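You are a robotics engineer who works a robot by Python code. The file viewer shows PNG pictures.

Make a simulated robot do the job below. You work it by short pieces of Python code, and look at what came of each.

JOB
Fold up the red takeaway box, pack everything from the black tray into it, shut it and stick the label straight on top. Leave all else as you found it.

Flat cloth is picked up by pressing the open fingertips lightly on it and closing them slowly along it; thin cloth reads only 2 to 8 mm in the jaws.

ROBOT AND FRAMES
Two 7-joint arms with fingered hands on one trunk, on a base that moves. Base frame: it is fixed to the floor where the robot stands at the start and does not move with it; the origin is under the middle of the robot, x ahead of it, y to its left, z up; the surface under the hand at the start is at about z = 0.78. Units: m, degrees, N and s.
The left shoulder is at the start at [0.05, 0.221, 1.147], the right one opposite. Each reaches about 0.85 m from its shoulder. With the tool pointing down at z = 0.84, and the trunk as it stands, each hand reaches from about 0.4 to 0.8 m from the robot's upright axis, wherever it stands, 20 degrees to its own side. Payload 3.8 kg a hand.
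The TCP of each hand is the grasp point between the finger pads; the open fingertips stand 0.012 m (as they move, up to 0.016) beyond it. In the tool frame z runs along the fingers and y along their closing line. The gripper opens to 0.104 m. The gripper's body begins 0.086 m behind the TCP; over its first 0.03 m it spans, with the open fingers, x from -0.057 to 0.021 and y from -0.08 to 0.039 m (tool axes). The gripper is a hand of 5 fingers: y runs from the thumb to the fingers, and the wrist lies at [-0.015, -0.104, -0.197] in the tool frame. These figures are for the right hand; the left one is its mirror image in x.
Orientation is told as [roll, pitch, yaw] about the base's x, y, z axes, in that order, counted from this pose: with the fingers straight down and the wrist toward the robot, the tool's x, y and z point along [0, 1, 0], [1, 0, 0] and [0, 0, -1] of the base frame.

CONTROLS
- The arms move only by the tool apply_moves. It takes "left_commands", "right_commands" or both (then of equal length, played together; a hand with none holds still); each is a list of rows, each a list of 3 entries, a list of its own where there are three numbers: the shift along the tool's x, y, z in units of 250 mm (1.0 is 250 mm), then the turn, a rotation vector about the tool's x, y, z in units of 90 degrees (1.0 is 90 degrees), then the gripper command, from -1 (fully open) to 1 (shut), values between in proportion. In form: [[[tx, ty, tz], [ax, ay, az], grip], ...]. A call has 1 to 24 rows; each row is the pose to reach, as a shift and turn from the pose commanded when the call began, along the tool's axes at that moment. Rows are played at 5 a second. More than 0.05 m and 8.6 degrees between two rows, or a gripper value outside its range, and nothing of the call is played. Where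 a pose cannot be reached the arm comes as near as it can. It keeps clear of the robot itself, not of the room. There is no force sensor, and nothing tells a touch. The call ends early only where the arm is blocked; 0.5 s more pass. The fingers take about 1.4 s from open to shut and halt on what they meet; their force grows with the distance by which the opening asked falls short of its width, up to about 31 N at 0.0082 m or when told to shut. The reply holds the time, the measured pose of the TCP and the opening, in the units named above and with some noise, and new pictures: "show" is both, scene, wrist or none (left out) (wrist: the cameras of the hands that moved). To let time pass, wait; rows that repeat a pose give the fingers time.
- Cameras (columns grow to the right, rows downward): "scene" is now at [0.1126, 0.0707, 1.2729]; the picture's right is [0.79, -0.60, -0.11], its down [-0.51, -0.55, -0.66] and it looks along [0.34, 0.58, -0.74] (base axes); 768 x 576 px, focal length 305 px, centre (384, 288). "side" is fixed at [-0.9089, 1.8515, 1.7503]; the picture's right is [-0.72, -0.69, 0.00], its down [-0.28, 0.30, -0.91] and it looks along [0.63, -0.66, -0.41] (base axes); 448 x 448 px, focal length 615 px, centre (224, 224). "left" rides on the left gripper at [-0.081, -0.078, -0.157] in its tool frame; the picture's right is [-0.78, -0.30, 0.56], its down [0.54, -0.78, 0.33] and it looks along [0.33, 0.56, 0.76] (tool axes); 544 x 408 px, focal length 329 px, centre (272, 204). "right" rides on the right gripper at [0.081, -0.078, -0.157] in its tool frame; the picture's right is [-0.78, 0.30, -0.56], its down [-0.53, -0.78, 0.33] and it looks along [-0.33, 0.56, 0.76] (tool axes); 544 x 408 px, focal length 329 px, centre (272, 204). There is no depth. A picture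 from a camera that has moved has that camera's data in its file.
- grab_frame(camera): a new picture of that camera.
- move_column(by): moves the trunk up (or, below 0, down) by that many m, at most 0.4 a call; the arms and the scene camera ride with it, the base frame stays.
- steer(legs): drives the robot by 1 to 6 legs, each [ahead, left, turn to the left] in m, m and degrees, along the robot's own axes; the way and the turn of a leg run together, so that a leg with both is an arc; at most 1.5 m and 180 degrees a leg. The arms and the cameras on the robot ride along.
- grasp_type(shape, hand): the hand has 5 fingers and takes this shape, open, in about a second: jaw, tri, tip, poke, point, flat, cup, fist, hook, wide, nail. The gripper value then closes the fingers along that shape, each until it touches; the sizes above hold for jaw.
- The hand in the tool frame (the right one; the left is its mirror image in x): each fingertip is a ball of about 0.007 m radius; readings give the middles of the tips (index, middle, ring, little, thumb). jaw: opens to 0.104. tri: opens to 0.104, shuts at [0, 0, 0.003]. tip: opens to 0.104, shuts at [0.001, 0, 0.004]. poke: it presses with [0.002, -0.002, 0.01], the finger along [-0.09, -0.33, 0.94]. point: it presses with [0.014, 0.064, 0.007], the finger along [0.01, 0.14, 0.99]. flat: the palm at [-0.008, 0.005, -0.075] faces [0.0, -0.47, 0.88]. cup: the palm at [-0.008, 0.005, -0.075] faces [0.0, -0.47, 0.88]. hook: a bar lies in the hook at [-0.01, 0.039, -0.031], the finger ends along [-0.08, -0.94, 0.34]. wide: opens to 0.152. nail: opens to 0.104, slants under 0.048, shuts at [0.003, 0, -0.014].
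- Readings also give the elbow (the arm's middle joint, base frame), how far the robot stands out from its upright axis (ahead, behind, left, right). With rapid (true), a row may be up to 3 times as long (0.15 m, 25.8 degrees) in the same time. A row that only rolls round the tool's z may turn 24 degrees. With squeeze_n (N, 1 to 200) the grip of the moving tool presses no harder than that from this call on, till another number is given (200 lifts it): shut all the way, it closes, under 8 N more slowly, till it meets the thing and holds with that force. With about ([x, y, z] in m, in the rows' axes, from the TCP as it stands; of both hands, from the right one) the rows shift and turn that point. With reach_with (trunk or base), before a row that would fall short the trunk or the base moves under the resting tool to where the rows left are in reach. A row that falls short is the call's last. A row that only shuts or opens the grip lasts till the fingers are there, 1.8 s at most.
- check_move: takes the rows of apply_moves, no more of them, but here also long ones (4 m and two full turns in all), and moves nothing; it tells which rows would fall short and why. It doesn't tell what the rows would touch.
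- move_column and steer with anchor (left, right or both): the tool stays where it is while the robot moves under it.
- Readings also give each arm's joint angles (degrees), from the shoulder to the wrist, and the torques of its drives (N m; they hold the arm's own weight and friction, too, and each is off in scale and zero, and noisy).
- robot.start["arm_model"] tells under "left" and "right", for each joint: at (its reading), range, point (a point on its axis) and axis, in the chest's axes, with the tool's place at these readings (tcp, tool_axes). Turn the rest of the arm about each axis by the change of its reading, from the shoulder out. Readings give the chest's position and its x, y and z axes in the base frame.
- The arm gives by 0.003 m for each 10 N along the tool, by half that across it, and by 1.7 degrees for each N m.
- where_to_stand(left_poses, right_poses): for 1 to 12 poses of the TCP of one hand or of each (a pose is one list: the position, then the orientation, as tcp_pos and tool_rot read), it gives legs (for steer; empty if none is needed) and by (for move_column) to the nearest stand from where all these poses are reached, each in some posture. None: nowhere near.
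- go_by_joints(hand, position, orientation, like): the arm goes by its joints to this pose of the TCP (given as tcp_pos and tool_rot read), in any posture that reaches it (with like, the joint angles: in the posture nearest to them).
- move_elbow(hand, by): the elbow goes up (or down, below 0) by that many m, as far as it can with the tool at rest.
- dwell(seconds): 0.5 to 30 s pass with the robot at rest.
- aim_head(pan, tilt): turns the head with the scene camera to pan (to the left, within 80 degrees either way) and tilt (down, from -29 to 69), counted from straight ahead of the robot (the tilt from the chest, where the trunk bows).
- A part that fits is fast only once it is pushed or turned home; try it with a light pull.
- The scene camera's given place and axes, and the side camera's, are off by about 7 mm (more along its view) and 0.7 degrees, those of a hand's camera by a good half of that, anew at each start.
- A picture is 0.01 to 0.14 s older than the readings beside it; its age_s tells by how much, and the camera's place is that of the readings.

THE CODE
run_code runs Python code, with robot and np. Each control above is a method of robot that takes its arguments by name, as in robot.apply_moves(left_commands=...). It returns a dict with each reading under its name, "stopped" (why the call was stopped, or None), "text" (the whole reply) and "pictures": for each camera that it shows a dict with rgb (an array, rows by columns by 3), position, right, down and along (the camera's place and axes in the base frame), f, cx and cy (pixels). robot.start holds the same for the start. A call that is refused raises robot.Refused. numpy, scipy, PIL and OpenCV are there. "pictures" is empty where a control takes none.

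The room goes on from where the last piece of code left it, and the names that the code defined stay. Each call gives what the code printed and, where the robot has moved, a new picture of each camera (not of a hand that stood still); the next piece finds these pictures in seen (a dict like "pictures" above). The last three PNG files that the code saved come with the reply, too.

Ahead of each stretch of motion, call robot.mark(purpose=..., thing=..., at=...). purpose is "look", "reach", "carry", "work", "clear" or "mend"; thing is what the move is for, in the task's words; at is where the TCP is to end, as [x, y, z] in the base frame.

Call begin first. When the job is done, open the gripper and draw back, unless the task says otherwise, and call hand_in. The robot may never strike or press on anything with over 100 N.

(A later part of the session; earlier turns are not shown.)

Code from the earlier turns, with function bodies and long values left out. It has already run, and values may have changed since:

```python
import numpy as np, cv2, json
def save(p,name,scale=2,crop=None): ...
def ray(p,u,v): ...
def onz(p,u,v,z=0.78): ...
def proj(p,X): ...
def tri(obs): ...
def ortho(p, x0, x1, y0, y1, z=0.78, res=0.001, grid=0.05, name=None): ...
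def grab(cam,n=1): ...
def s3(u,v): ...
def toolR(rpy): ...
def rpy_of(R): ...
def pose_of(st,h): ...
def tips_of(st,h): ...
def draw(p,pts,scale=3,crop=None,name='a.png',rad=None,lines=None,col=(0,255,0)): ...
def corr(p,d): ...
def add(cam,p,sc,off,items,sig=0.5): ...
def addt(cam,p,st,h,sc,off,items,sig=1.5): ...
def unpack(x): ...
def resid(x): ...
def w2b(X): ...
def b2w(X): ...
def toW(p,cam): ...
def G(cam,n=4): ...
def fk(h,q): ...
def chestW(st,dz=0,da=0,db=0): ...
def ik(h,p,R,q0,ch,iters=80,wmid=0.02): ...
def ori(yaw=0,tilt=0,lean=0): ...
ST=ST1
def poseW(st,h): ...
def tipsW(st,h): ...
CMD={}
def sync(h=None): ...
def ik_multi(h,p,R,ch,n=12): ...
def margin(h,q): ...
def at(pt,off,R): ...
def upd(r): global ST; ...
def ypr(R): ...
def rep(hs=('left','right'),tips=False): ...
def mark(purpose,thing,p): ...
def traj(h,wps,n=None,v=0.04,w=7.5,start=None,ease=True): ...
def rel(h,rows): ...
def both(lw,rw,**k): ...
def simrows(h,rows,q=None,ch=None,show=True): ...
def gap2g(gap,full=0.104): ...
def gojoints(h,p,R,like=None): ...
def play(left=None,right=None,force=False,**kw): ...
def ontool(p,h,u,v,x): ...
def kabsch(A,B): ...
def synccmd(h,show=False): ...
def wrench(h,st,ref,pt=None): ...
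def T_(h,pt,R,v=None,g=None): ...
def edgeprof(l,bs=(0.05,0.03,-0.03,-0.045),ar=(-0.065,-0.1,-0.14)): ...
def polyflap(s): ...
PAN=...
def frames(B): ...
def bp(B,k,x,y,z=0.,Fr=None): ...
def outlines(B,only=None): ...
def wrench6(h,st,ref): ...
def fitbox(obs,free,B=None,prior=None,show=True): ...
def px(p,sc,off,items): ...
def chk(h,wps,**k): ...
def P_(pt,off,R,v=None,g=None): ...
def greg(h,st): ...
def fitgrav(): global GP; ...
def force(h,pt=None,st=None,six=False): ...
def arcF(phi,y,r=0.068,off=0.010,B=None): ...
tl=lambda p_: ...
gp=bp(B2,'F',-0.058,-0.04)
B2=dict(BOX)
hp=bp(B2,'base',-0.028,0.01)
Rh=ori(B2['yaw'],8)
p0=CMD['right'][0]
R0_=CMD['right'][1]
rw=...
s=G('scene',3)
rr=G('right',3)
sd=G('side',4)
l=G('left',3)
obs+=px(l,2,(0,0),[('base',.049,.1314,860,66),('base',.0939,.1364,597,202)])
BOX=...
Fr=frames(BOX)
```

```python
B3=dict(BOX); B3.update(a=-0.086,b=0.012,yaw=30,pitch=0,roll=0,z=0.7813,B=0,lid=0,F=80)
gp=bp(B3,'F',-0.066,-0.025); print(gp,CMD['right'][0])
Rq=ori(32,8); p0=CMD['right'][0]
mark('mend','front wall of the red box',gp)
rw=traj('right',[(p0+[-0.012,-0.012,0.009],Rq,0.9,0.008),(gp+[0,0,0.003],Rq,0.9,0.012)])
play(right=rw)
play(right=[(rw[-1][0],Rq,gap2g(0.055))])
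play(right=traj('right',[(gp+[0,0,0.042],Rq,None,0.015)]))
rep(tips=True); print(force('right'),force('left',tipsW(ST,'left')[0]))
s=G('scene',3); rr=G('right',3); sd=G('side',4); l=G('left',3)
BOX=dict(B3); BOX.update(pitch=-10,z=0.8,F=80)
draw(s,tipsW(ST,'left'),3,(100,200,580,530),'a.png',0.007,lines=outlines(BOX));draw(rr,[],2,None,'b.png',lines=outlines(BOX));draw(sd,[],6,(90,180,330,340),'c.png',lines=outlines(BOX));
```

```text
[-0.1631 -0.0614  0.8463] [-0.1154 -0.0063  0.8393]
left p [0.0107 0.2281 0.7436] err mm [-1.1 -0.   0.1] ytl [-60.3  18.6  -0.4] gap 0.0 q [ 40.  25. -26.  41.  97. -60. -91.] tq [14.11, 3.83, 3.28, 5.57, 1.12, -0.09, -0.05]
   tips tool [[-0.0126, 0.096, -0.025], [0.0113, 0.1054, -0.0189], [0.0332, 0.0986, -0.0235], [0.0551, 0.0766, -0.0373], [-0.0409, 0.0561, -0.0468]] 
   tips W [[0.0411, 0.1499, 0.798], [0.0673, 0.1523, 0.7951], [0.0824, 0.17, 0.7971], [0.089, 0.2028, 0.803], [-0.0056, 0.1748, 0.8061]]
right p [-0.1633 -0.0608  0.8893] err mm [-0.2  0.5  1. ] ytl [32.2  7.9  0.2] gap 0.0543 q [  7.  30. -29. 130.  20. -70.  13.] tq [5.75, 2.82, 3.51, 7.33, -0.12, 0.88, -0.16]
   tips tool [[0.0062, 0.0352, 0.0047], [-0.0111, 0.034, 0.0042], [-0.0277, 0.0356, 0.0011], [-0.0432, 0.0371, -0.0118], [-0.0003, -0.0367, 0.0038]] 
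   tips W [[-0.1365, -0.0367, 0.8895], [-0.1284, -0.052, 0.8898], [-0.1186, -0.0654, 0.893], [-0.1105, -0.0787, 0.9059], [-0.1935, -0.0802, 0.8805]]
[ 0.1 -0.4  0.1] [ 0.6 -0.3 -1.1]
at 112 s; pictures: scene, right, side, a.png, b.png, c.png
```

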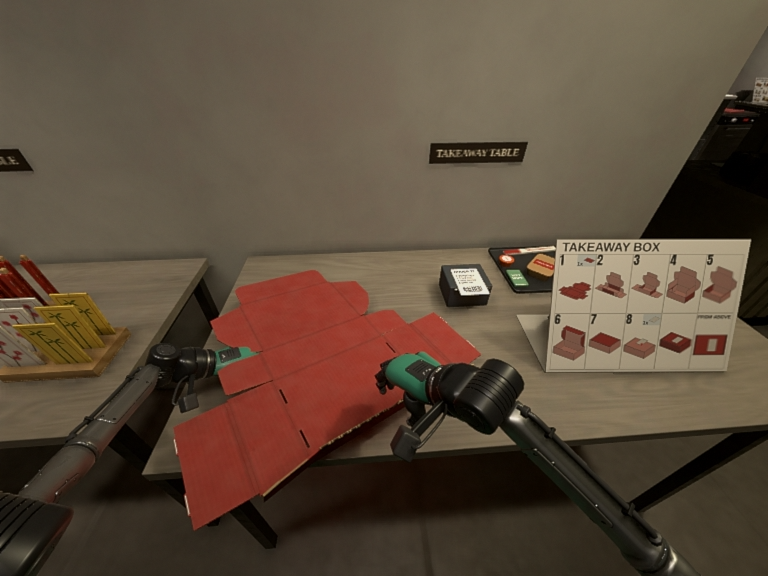

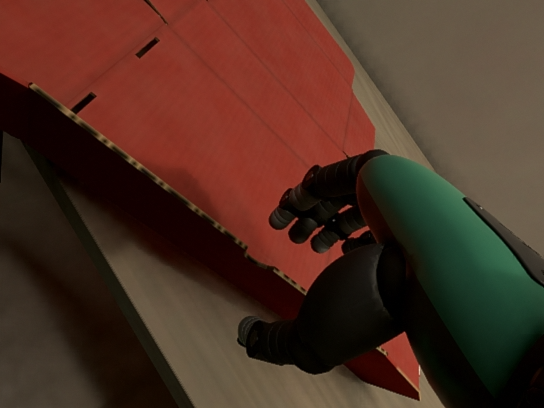

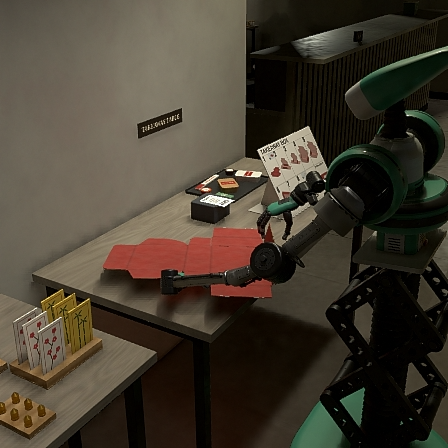

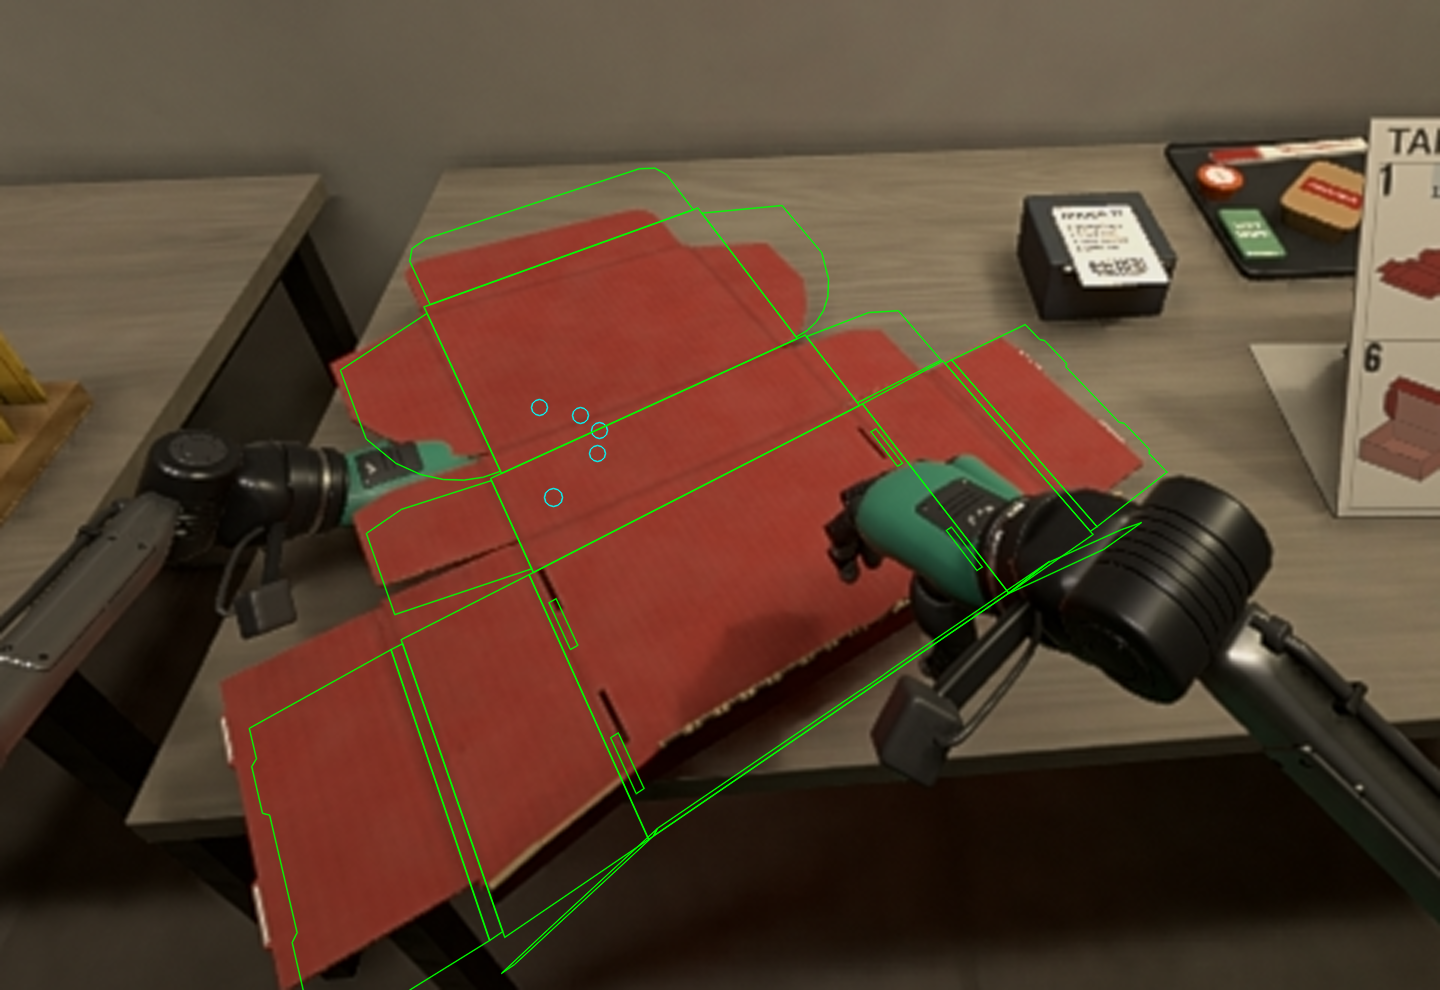

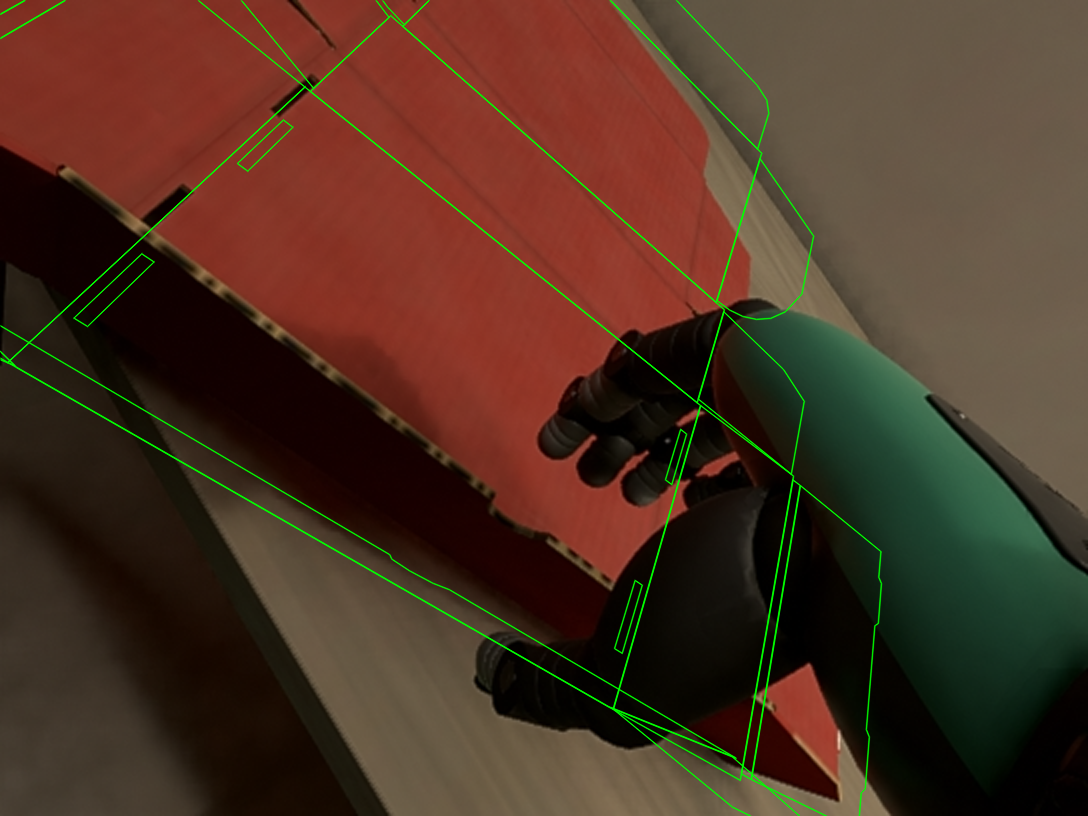

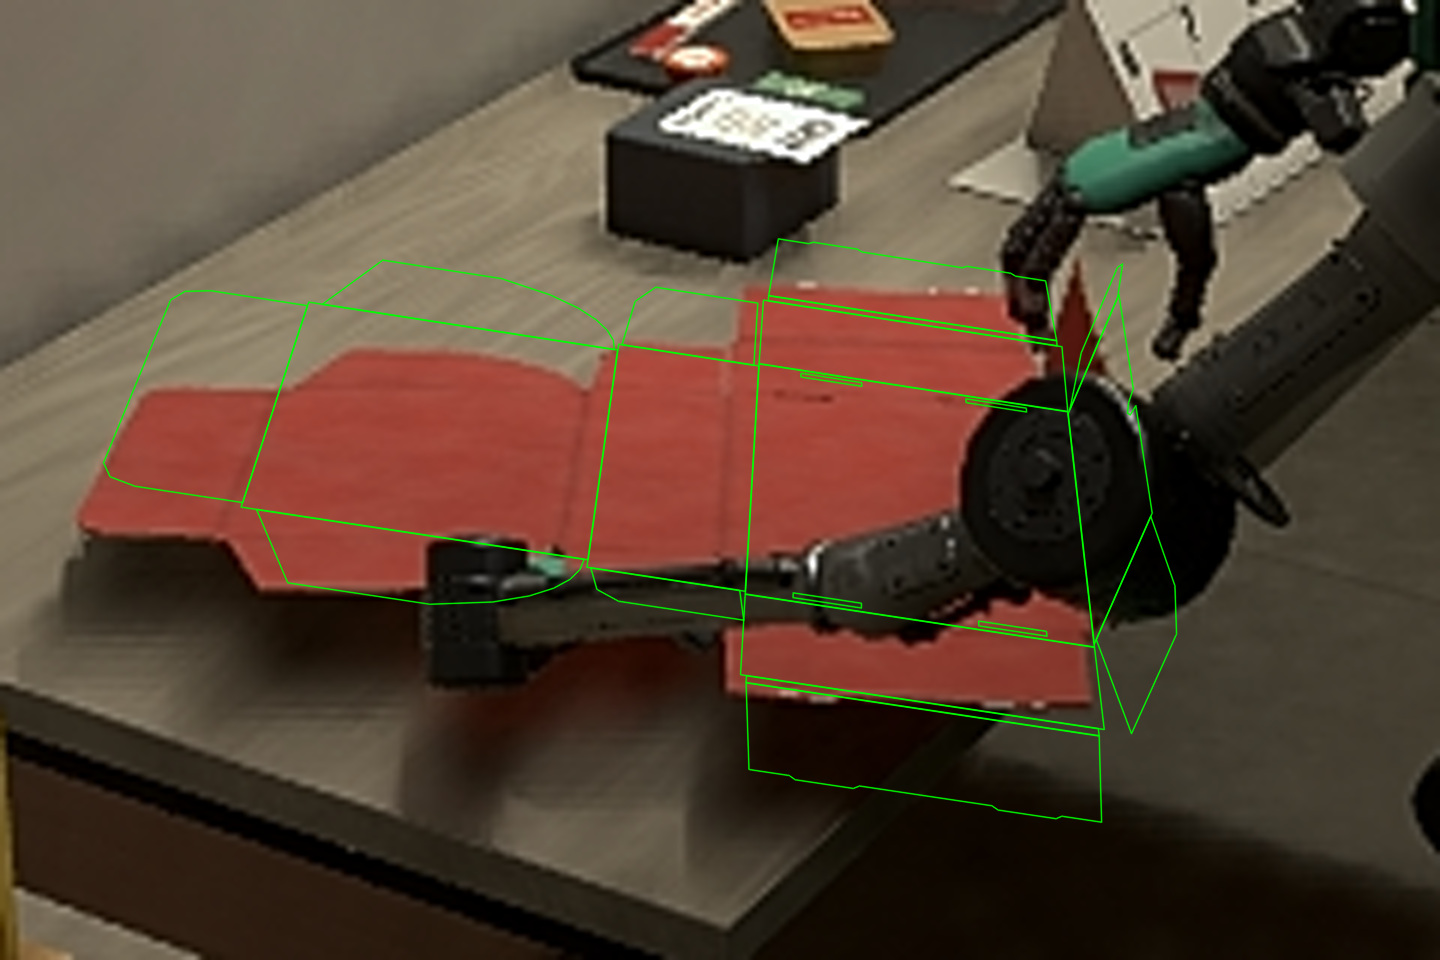

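```python
print(BOX)
print(PAN)
rep(['left','right'],True)
```

```text
{'a': -0.086, 'b': 0.012, 'yaw': 30, 'z': 0.8, 'roll': 0, 'pitch': -10, 'F': 80, 'B': 0, 'lid': 0, 'tuck': 0.0, 'eFL': np.float64(-8.974788635406584), 'eBL': np.float64(19.641365138588757), 'SL': np.float64(0.44278278638413165), 'TL': 0.0, 'IL': 0.0, 'fL': np.float64(1.412412324843865), 'eFR': np.float64(-7.962688563831649), 'eBR': 0.0, 'SR': np.float64(2.1473356298967725), 'TR': 0.0, 'IR': 0.0, 'fR': 0.0}
{'base': (None, None, None, [(-0.092, -0.138), (-0.092, 0.138), (0.092, 0.138), (0.092, -0.138)]), 'F': ('base', (-0.092, 0), (0, 1, 0), [(0, -0.135), (-0.082, -0.135), (-0.082, -0.0105), (-0.0745, -0.0075), (-0.0715, 0), (-0.0745, 0.0075), (-0.082, 0.0105), (-0.082, 0.135), (0, 0.135)]), 'B': ('base', (0.092, 0), (0, -1, 0), [(0, -0.135), (0.083, -0.135), (0.083, 0.135), (0, 0.135)]), 'lid': ('B', (0.083, 0), (0, -1, 0), [(0, -0.127), (0.181, -0.127), (0.181, 0.127), (0, 0.127)]), 'tuck': ('lid', (0.181, 0), (0, -1, 0), [(0, -0.122), (0.056, -0.122), (0.07, -0.116), (0.076, -0.102), (0.076, 0.102), (0.07, 0.116), (0.056, 0.122), (0, 0.122)]), 'eFL': ('F', (0, 0.135), (1, 0, 0), [(-0.003, 0), (-0.003, 0.087), (-0.0637, 0.087), (-0.0765, 0.062), (-0.08, 0)]), 'eBL': ('B', (0, 0.135), (1, 0, 0), [(0.003, 0), (0.003, 0.087), (0.0656, 0.087), (0.0768, 0.0624), (0.081, 0)]), 'SL': ('base', (0, 0.138), (1, 0, 0), [(-0.092, 0), (-0.092, 0.083), (0.092, 0.083), (0.092, 0)]), 'TL': ('SL', (0, 0.083), (1, 0, 0), [(-0.089, 0), (-0.089, 0.007), (0.089, 0.007), (0.089, 0)]), 'IL': ('TL', (0, 0.007), (1, 0, 0), [(-0.089, 0), (-0.0853, 0.0807), (-0.066, 0.0807), (-0.063, 0.0837), (-0.035, 0.0837), (-0.032, 0.0807), (0.032, 0.0807), (0.035, 0.0837), (0.063, 0.0837), (0.066, 0.0807), (0.0853, 0.0807), (0.089, 0)]),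 'fL': ('lid', (0, 0.127), (1, 0, 0), [(np.float64(0.002), np.float64(0.0)), (np.float64(0.003394982955388876), np.float64(0.012166666666666666)), (np.float64(0.007686276382231469), np.float64(0.024333333333333332)), (np.float64(0.01523811586453015), np.float64(0.0365)), (np.float64(0.026862525967279928), np.float64(0.048666666666666664)), (np.float64(0.044481199098679085), np.float64(0.06083333333333332)), (np.float64(0.075), np.float64(0.073)), (0.1465, 0.073), (0.173, 0)]), 'eFR': ('F', (0, -0.135), (-1, 0, 0), [(-0.003, 0), (-0.003, -0.087), (-0.0637, -0.087), (-0.0765, -0.062), (-0.08, 0)]), 'eBR': ('B', (0, -0.135), (-1, 0, 0), [(0.003, 0), (0.003, -0.087), (0.0656, -0.087), (0.0768, -0.0624), (0.081, 0)]), 'SR': ('base', (0, -0.138), (-1, 0, 0), [(-0.092, 0), (-0.092, -0.083), (0.092, -0.083), (0.092, 0)]), 'TR': ('SR', (0, -0.083), (-1, 0, 0), [(-0.089, 0), (-0.089, -0.007), (0.089, -0.007), (0.089, 0)]), 'IR': ('TR', (0, -0.007), (-1, 0, 0), [(-0.089, 0), (-0.0853, -0.0807), (-0.066, -0.0807), (-0.063, -0.0837), (-0.035, -0.0837), (-0.032, -0.0807), (0.032, -0.0807), (0.035, -0.0837), (0.063, -0.0837), (0.066, -0.0807), (0.0853, -0.0807), (0.089, 0)]), 'fR': ('lid', (0, -0.127), (-1, 0, 0), [(np.float64(0.002), np.float64(-0.0)), (np.float64(0.003394982955388876), np.float64(-0.012166666666666666)), (np.float64(0.007686276382231469), np.float64(-0.024333333333333332)), (np.float64(0.01523811586453015), np.float64(-0.0365)), (np.float64(0.026862525967279928), np.float64(-0.048666666666666664)), (np.float64(0.044481199098679085), np.float64(-0.06083333333333332)), (np.float64(0.075), np.float64(-0.073)), (0.1465, -0.073), (0.173, 0)])}
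left p [0.0107 0.2281 0.7436] err mm [-1.1 -0.   0.1] ytl [-60.3  18.6  -0.4] gap 0.0 q [ 40.  25. -26.  41.  97. -60. -91.] tq [14.11, 3.83, 3.28, 5.57, 1.12, -0.09, -0.05]
   tips tool [[-0.0126, 0.096, -0.025], [0.0113, 0.1054, -0.0189], [0.0332, 0.0986, -0.0235], [0.0551, 0.0766, -0.0373], [-0.0409, 0.0561, -0.0468]] 
   tips W [[0.0411, 0.1499, 0.798], [0.0673, 0.1523, 0.7951], [0.0824, 0.17, 0.7971], [0.089, 0.2028, 0.803], [-0.0056, 0.1748, 0.8061]]
right p [-0.1633 -0.0608  0.8893] err mm [-0.2  0.5  1. ] ytl [32.2  7.9  0.2] gap 0.0543 q [  7.  30. -29. 130.  20. -70.  13.] tq [5.75, 2.82, 3.51, 7.33, -0.12, 0.88, -0.16]
   tips tool [[0.0062, 0.0352, 0.0047], [-0.0111, 0.034, 0.0042], [-0.0277, 0.0356, 0.0011], [-0.0432, 0.0371, -0.0118], [-0.0003, -0.0367, 0.0038]] 
   tips W [[-0.1365, -0.0367, 0.8895], [-0.1284, -0.052, 0.8898], [-0.1186, -0.0654, 0.893], [-0.1105, -0.0787, 0.9059], [-0.1935, -0.0802, 0.8805]]
at 112 s; pictures: none, as the robot has not moved
```

```python
s=G('scene');sd=G('side');rr=G('right');l=G('left')
save(s,'s.png',3,(100,200,520,520)); save(sd,'sd.png',5,(90,150,300,330)); save(rr,'rr.png',2)
```

```text
at 112 s; pictures: s.png, sd.png, rr.png
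```

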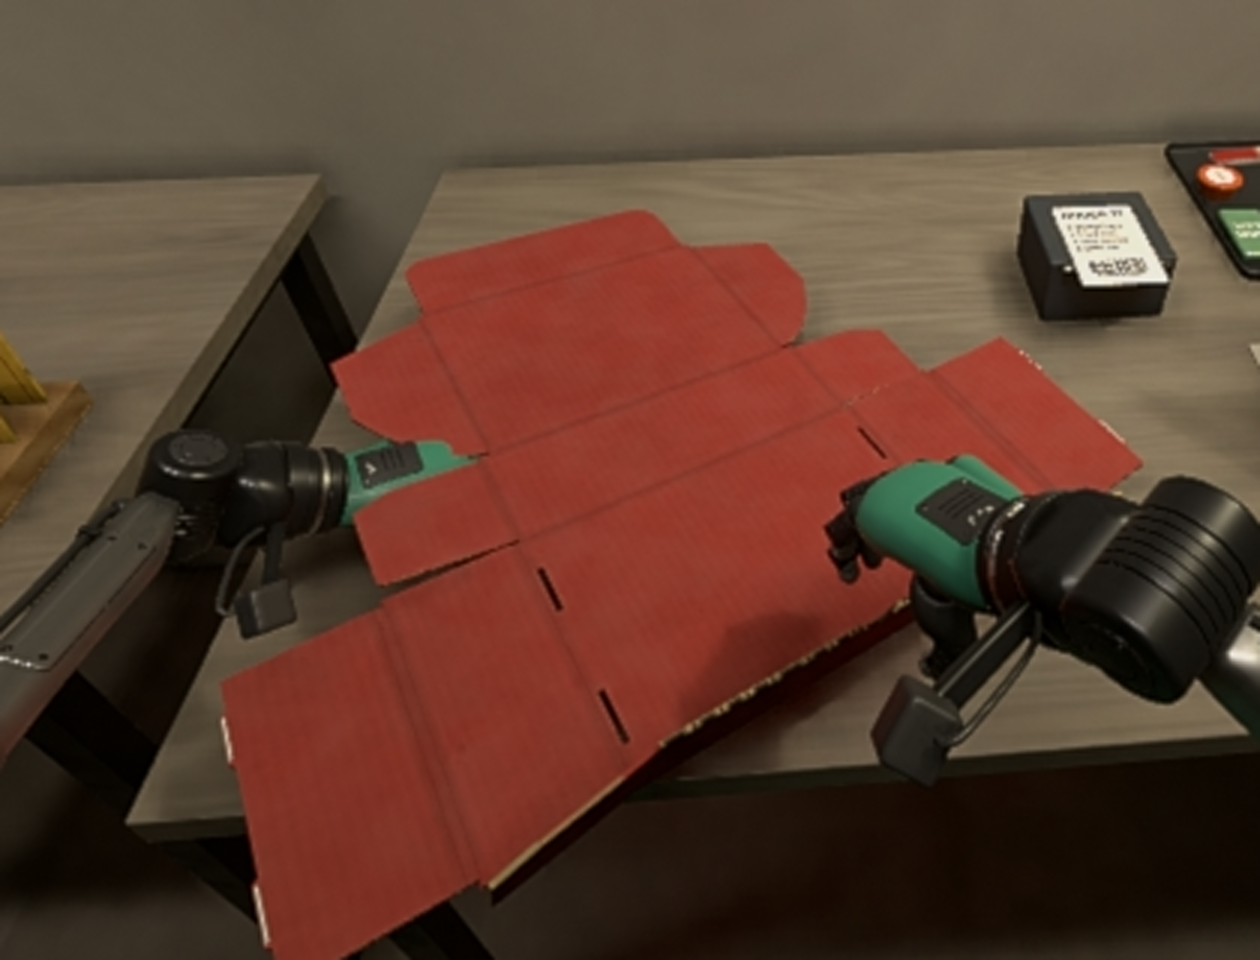

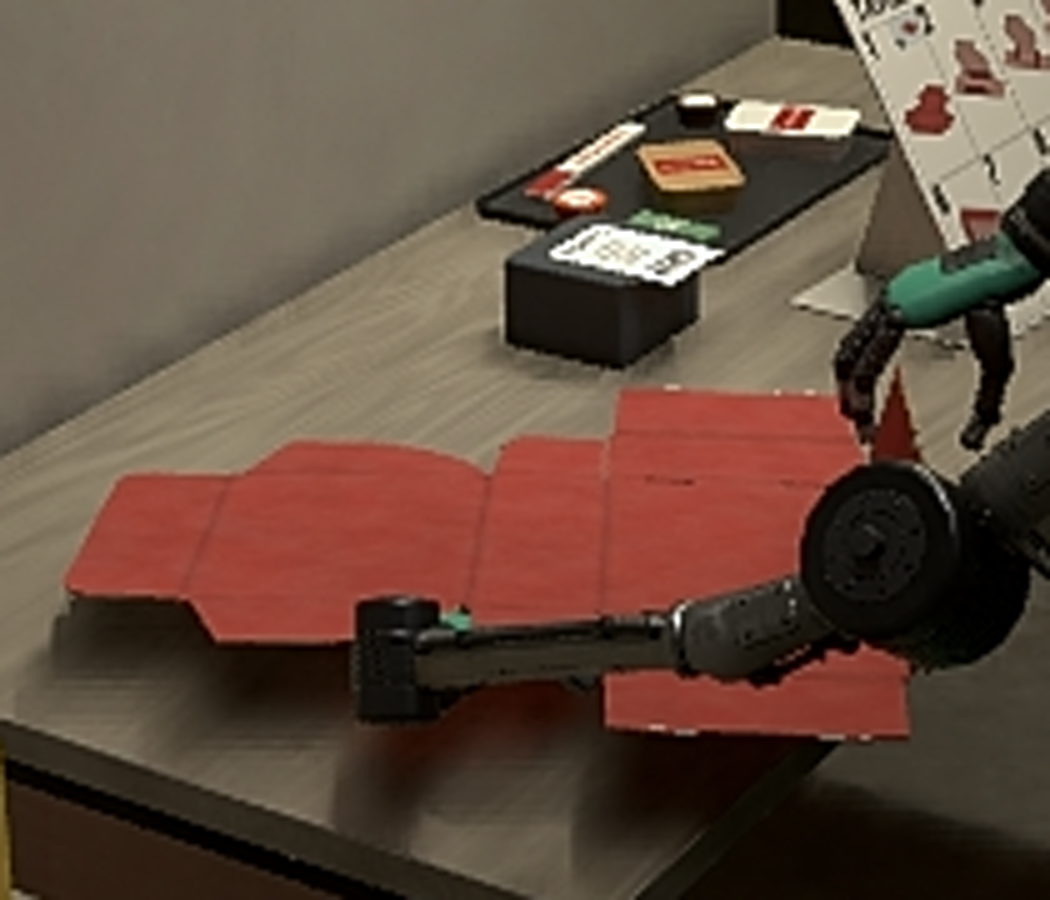

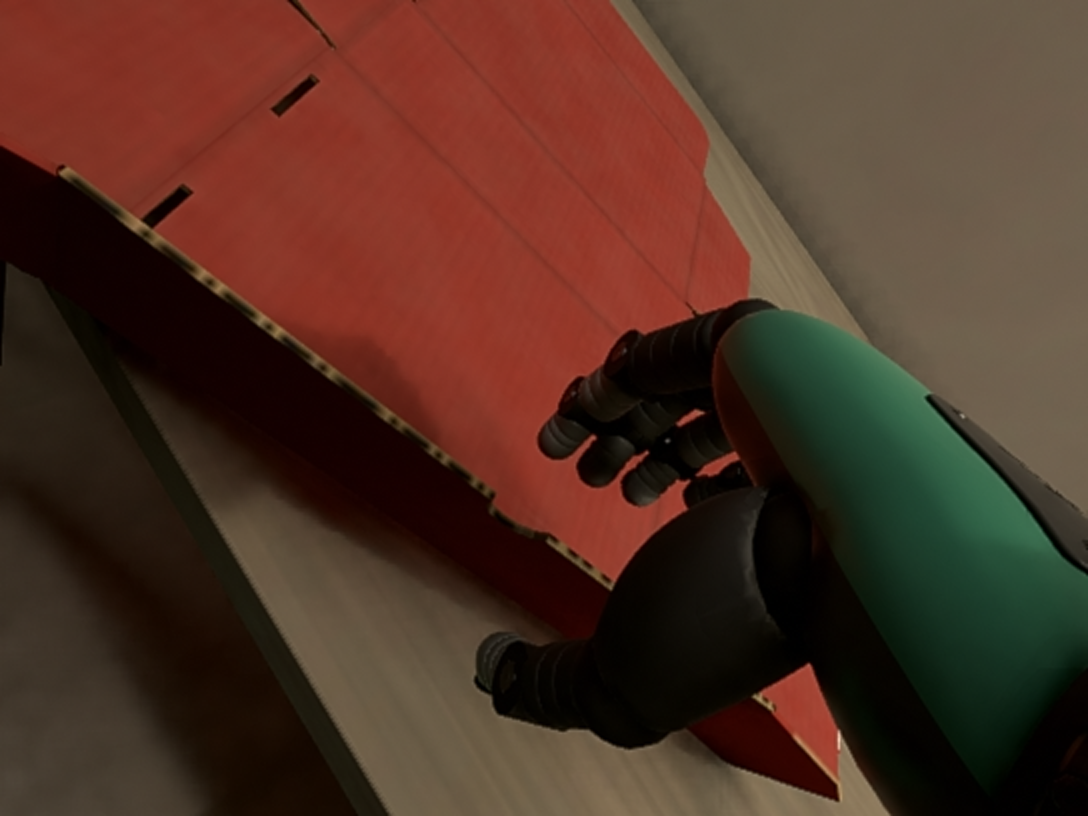

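```python
obs=px(s,3,(100,200),[('IL',.0853,.0807,221,683),('fL',.1465,.073,331,365),('fR',.1465,-.073,769,243),('IR',.0853,-.0807,1005,339),('IR',-.0853,-.0807,1143,465),('base',.049,.1314,548,590),('base',-.049,.1314,614,715),('base',.049,-.1314,874,445),('base',.0939,.1364,518,542),('lid',.002,.127,487,453),('eBL',.0656,.087,355,516)])
obs+=px(rr,2,(0,0),[('base',.049,.1314,294,95),('F',-.082,.135,62,167),('F',-.082,.0105,493,493),('base',.0939,.1364,333,47)])
obs+=px(sd,5,(90,150),[('IL',.0853,.0807,604,727),('IL',-.0853,.0807,910,737),('fL',.1465,.073,218,640),('fR',.1465,-.073,288,442),('IR',.0853,-.0807,620,390)])
BOX.update(a=-0.07,b=0.02,yaw=28,z=0.81,roll=7,pitch=0)
B=fitbox(obs,['a','b','z','yaw','roll','pitch','F','B','eBL','SL','SR','lid','fL'],prior={'lid':(0,1),'fL':(0,2),'SR':(2,2),'SL':(0,2),'B':(0,2)})
BOX=B
draw(s,[],3,(100,200,520,520),'s.png',lines=outlines(B))
for k in [('IR',.0853,-.0807),('IR',-.0853,-.0807),('base',-.092,-.138),('base',-.092,.138),('base',.092,.138),('base',.092,-.138),('eBL',.0656,.087),('fL',.1465,.073),('tuck',.076,.1),('tuck',.076,-.1)]: print(k,bp(B,*k).round(4))
```

```text
{'a': -0.0743, 'b': 0.0192, 'z': 0.812, 'yaw': 30.9513, 'roll': 7.8145, 'pitch': -2.8606, 'F': 77.6941, 'B': -0.0302, 'eBL': 6.9331, 'SL': -0.3232, 'SR': 4.4442, 'lid': -0.1392, 'fL': 0.3842} res 1.4 
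('IR', 0.0853, -0.0807) [ 0.158  -0.1997  0.7875]
('IR', -0.0853, -0.0807) [ 0.0118 -0.2873  0.779 ]
('base', -0.092, -0.138) [-0.082  -0.1449  0.7886]
('base', -0.092, 0.138) [-0.2242  0.0887  0.8261]
('base', 0.092, 0.138) [-0.0666  0.1832  0.8353]
('base', 0.092, -0.138) [ 0.0756 -0.0503  0.7978]
('eBL', 0.0656, 0.087) [-0.0531  0.2859  0.8603]
('fL', 0.1465, 0.073) [0.098  0.3535 0.8552]
('tuck', 0.076, 0.1) [0.2442 0.3258 0.8463]
('tuck', 0.076, -0.1) [0.3472 0.1566 0.8192]
at 112 s; pictures: s.png
```

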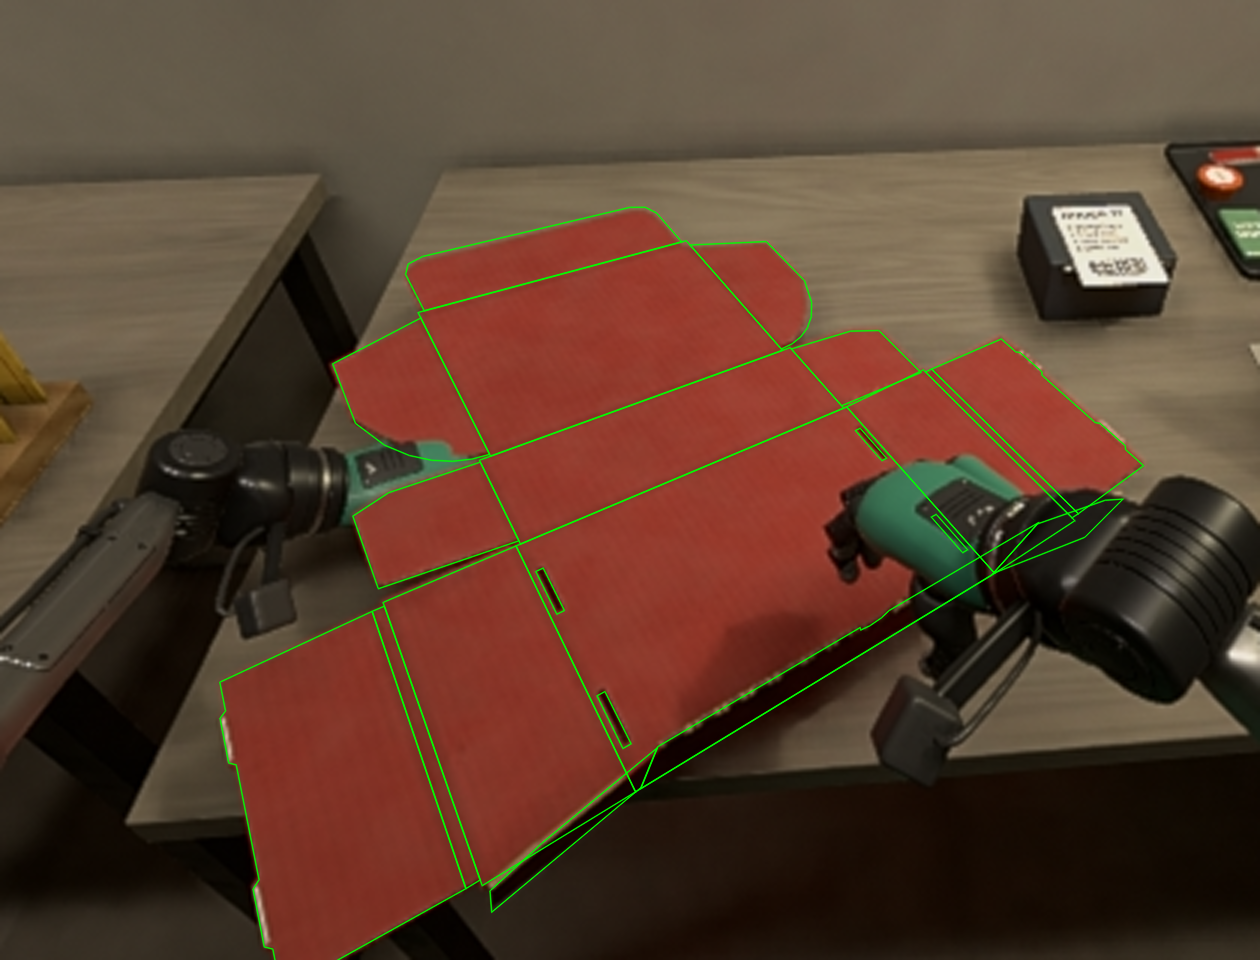

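```python
R=ori(31,8)
Bf=dict(BOX); Bf.update(z=0.7813,roll=0,pitch=0,a=-0.076,b=0.021)
h0=bp(Bf,'base',-0.03,0.012)
p0=CMD['right'][0]
wp=[(p0+[0.004,0.003,0.028],R,None,0.03),(np.r_[h0[:2]*0.75+p0[:2]*0.25,0.912],R,0.75,0.03),(np.r_[h0[:2],0.875],R,0.9,0.03),(np.r_[h0[:2],0.83],R,0.9,0.03),(np.r_[h0[:2],0.790],R,0.9,0.008)]
mark('work','hold the box floor down',np.r_[h0[:2],0.79])
rows=traj('right',wp); print(len(rows))
play(right=rows)
rep(['left','right']); print(force('right'),force('left'))
s=G('scene');sd=G('side');rr=G('right');l=G('left')
save(s,'s.png',3,(100,170,520,520)); save(sd,'sd.png',5,(90,130,300,330)); save(l,'l.png',2)
```

```text
13
left p [0.0094 0.2269 0.7404] err mm [-2.4 -1.2 -3.1] ytl [-60.4  18.6  -0.4] gap 0.0 q [ 40.  25. -26.  40.  97. -60. -92.] tq [16.36, 3.88, 4.49, 7.43, 2.04, -0.24, 0.06]
right p [-0.1073  0.0167  0.8039] err mm [ 0.6  0.9 13.9] ytl [31.2  8.9  0.4] gap 0.0062 q [ 15.  16. -40. 104.  10. -56.  14.] tq [-0.49, 2.54, -1.66, -0.65, 0.2, -1.28, -0.45]
[-2.7 -3.6 22.3] [ 0.9  0.4 -7.2]
at 115 s; pictures: scene, right, side, s.png, sd.png, l.png
```

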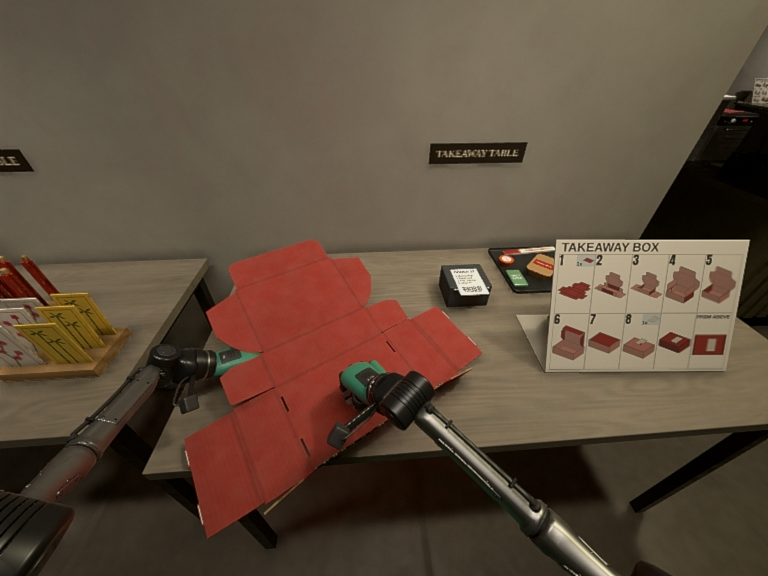

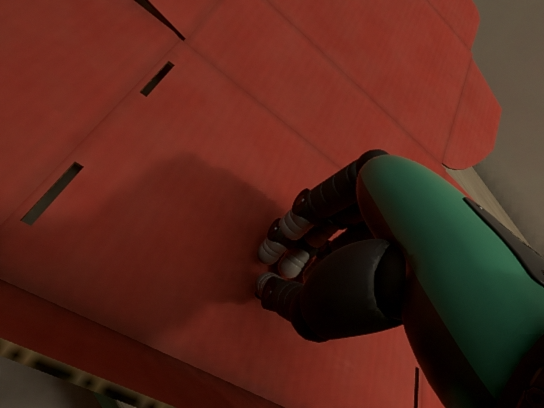

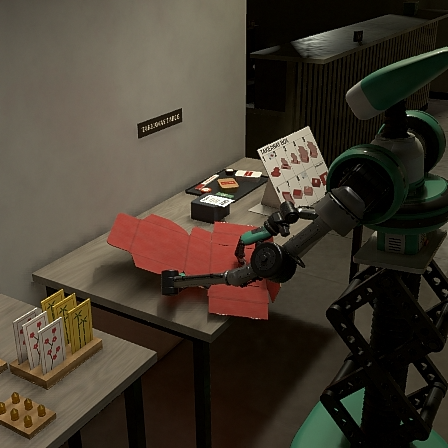

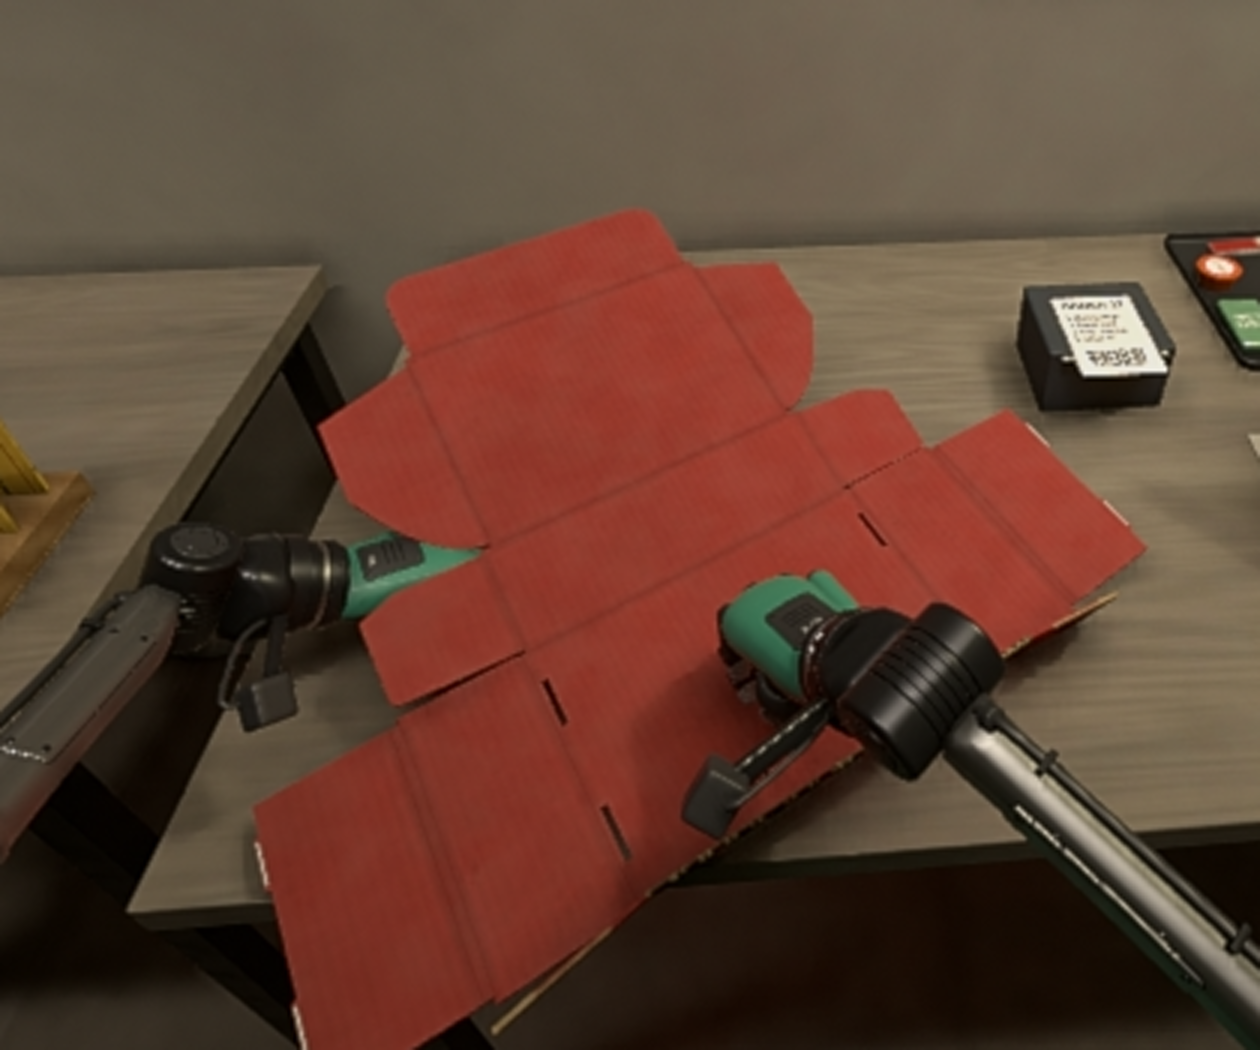

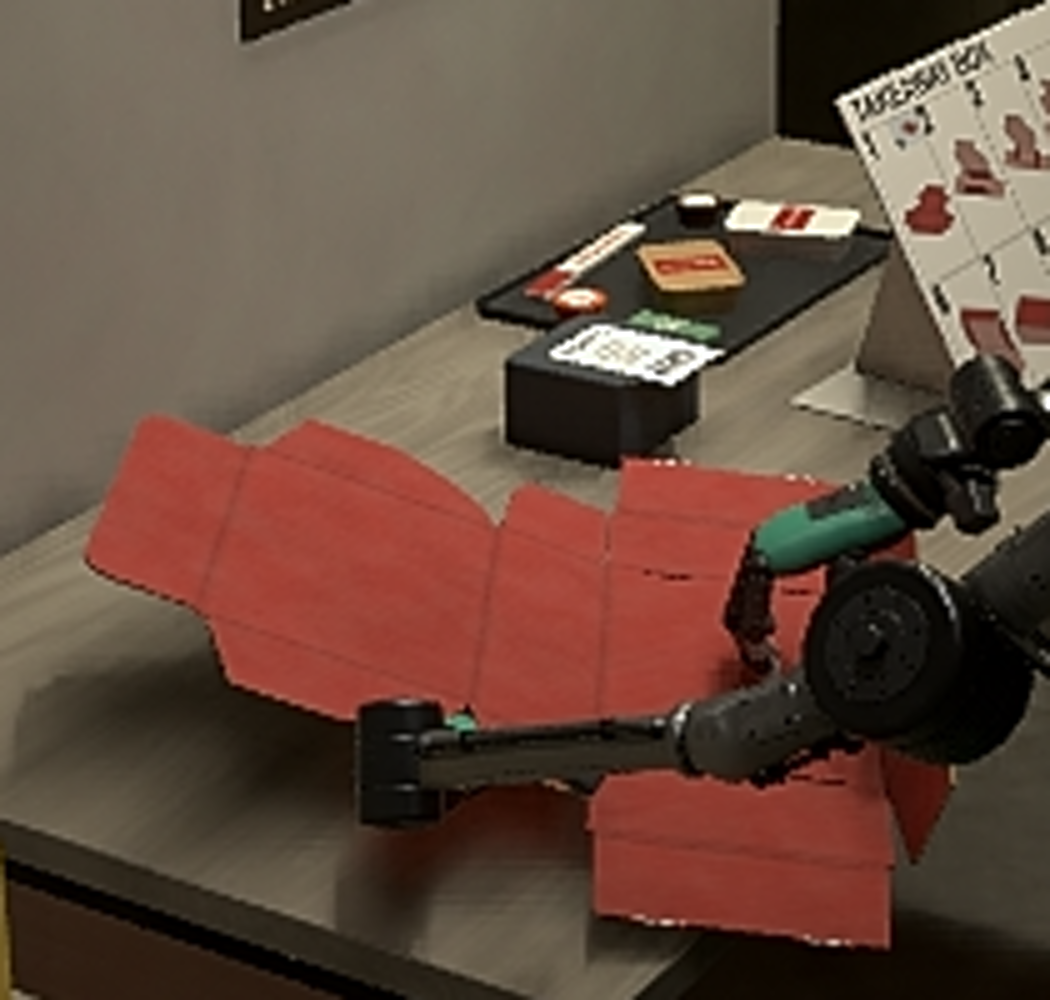

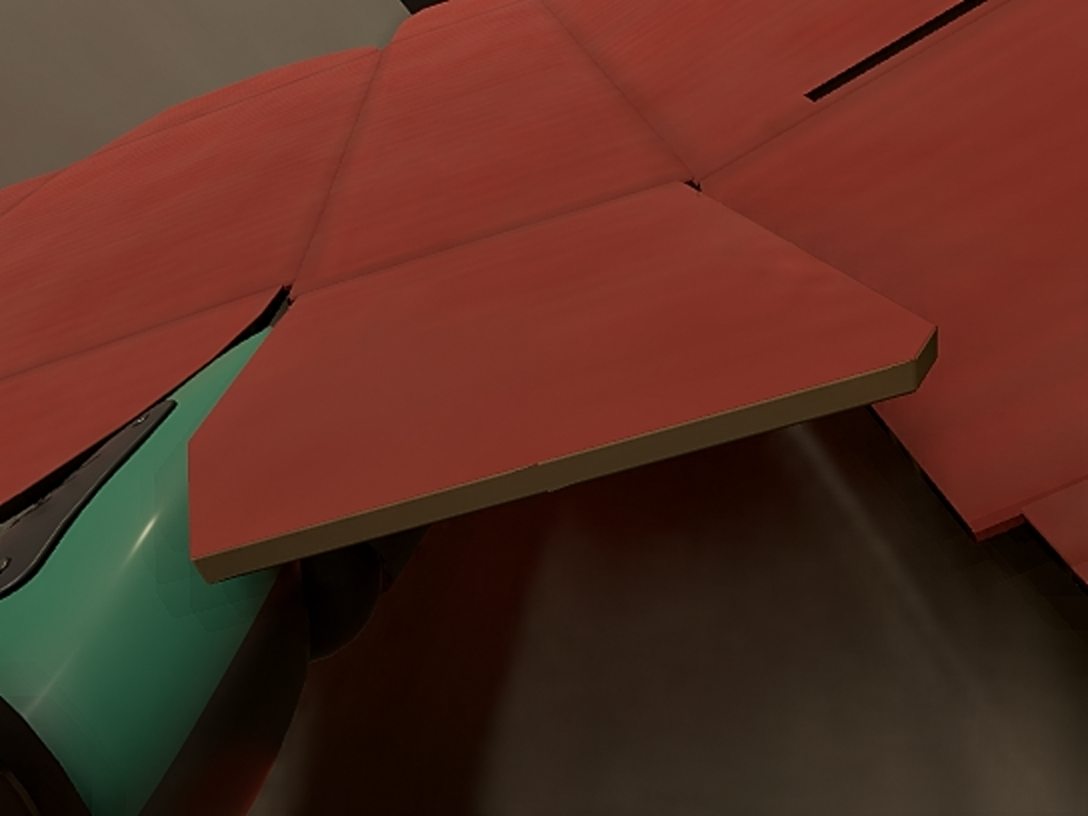

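```python
obs=px(s,3,(100,170),[('IL',.0853,.0807,254,807),('fL',.1465,.073,318,428),('fR',.1465,-.073,778,263),('IR',.0853,-.0807,1008,409),('IR',-.0853,-.0807,1147,548),('base',.049,.1314,555,703),('base',-.049,.1314,616,832),('base',.049,-.1314,873,530),('base',.0939,.1364,524,653),('lid',.002,.127,488,547),('eBL',.0656,.087,360,625)])
obs+=px(rr,1,(0,0),[('base',.049,.1314,157,79),('base',-.049,.1314,52,193),('base',.0939,.1364,184,39)])
obs+=px(sd,5,(90,130),[('IL',.0853,.0807,593,913),('IL',-.0853,.0807,890,947),('fL',.1465,.073,228,680),('fR',.1465,-.073,308,420),('IR',.0853,-.0807,623,458)])
obs+=px(l,2,(0,0),[('base',.0939,.1364,692,182),('eBL',.0656,.087,190,558),('lid',.002,.127,288,287)])
B=fitbox(obs,['a','b','z','yaw','roll','pitch','B','eBL','SL','SR','lid','fL','IL'],prior={'lid':(0,3),'fL':(0,2),'SR':(2,4),'SL':(0,4),'IL':(0,3)})
BOX=B
draw(s,[],3,(100,170,520,520),'s.png',lines=outlines(B))
for k in [('IR',.0853,-.0807),('IR',-.0853,-.0807),('base',-.092,-.138),('base',-.092,.138),('base',.092,.138),('base',.092,-.138),('eBL',.0656,.087),('fL',.1465,.073),('tuck',.076,.1),('tuck',.076,-.1)]: print(k,bp(B,*k).round(4))
def inp(B,k,X):
    p,R=frames(B)[k]; return (np.asarray(X)-p)@R
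print(inp(B,'B',tipsW(ST,'left')).round(4)); print(inp(B,'base',tipsW(ST,'right')).round(4))
print(force('left',six=True))
```

```text
{'a': -0.074, 'b': 0.0189, 'z': 0.7978, 'yaw': 30.5262, 'roll': -0.3616, 'pitch': -6.2023, 'B': 16.5306, 'eBL': 12.3225, 'SL': -1.1537, 'SR': 0.9925, 'lid': -0.9863, 'fL': 0.9589, 'IL': -0.3014} res 1.9 
('IR', 0.0853, -0.0807) [ 0.1554 -0.2041  0.8119]
('IR', -0.0853, -0.0807) [ 0.0093 -0.2903  0.7934]
('base', -0.092, -0.138) [-0.0828 -0.1464  0.7887]
('base', -0.092, 0.138) [-0.2228  0.0914  0.787 ]
('base', 0.092, 0.138) [-0.0652  0.1843  0.8068]
('base', 0.092, -0.138) [ 0.0748 -0.0535  0.8086]
('eBL', 0.0656, 0.087) [-0.061   0.2823  0.8488]
('fL', 0.1465, 0.073) [0.0859 0.3458 0.8939]
('tuck', 0.076, 0.1) [0.2253 0.3122 0.9344]
('tuck', 0.076, -0.1) [0.3268 0.1399 0.9356]
[[ 0.0619  0.0541 -0.0396]
 [ 0.0826  0.0429 -0.0515]
 [ 0.1037  0.0505 -0.0581]
 [ 0.1267  0.0753 -0.0611]
 [ 0.0398  0.0993 -0.0212]]
[[-0.019   0.0213  0.0068]
 [-0.0187  0.0043  0.0053]
 [-0.0181 -0.0124  0.0095]
 [-0.0167 -0.0262  0.0216]
 [-0.038   0.0135  0.0071]]
(array([ 6.9,  0.9, -9.1]), array([-0.31,  0.82, -0.96]))
at 115 s; pictures: s.png
```

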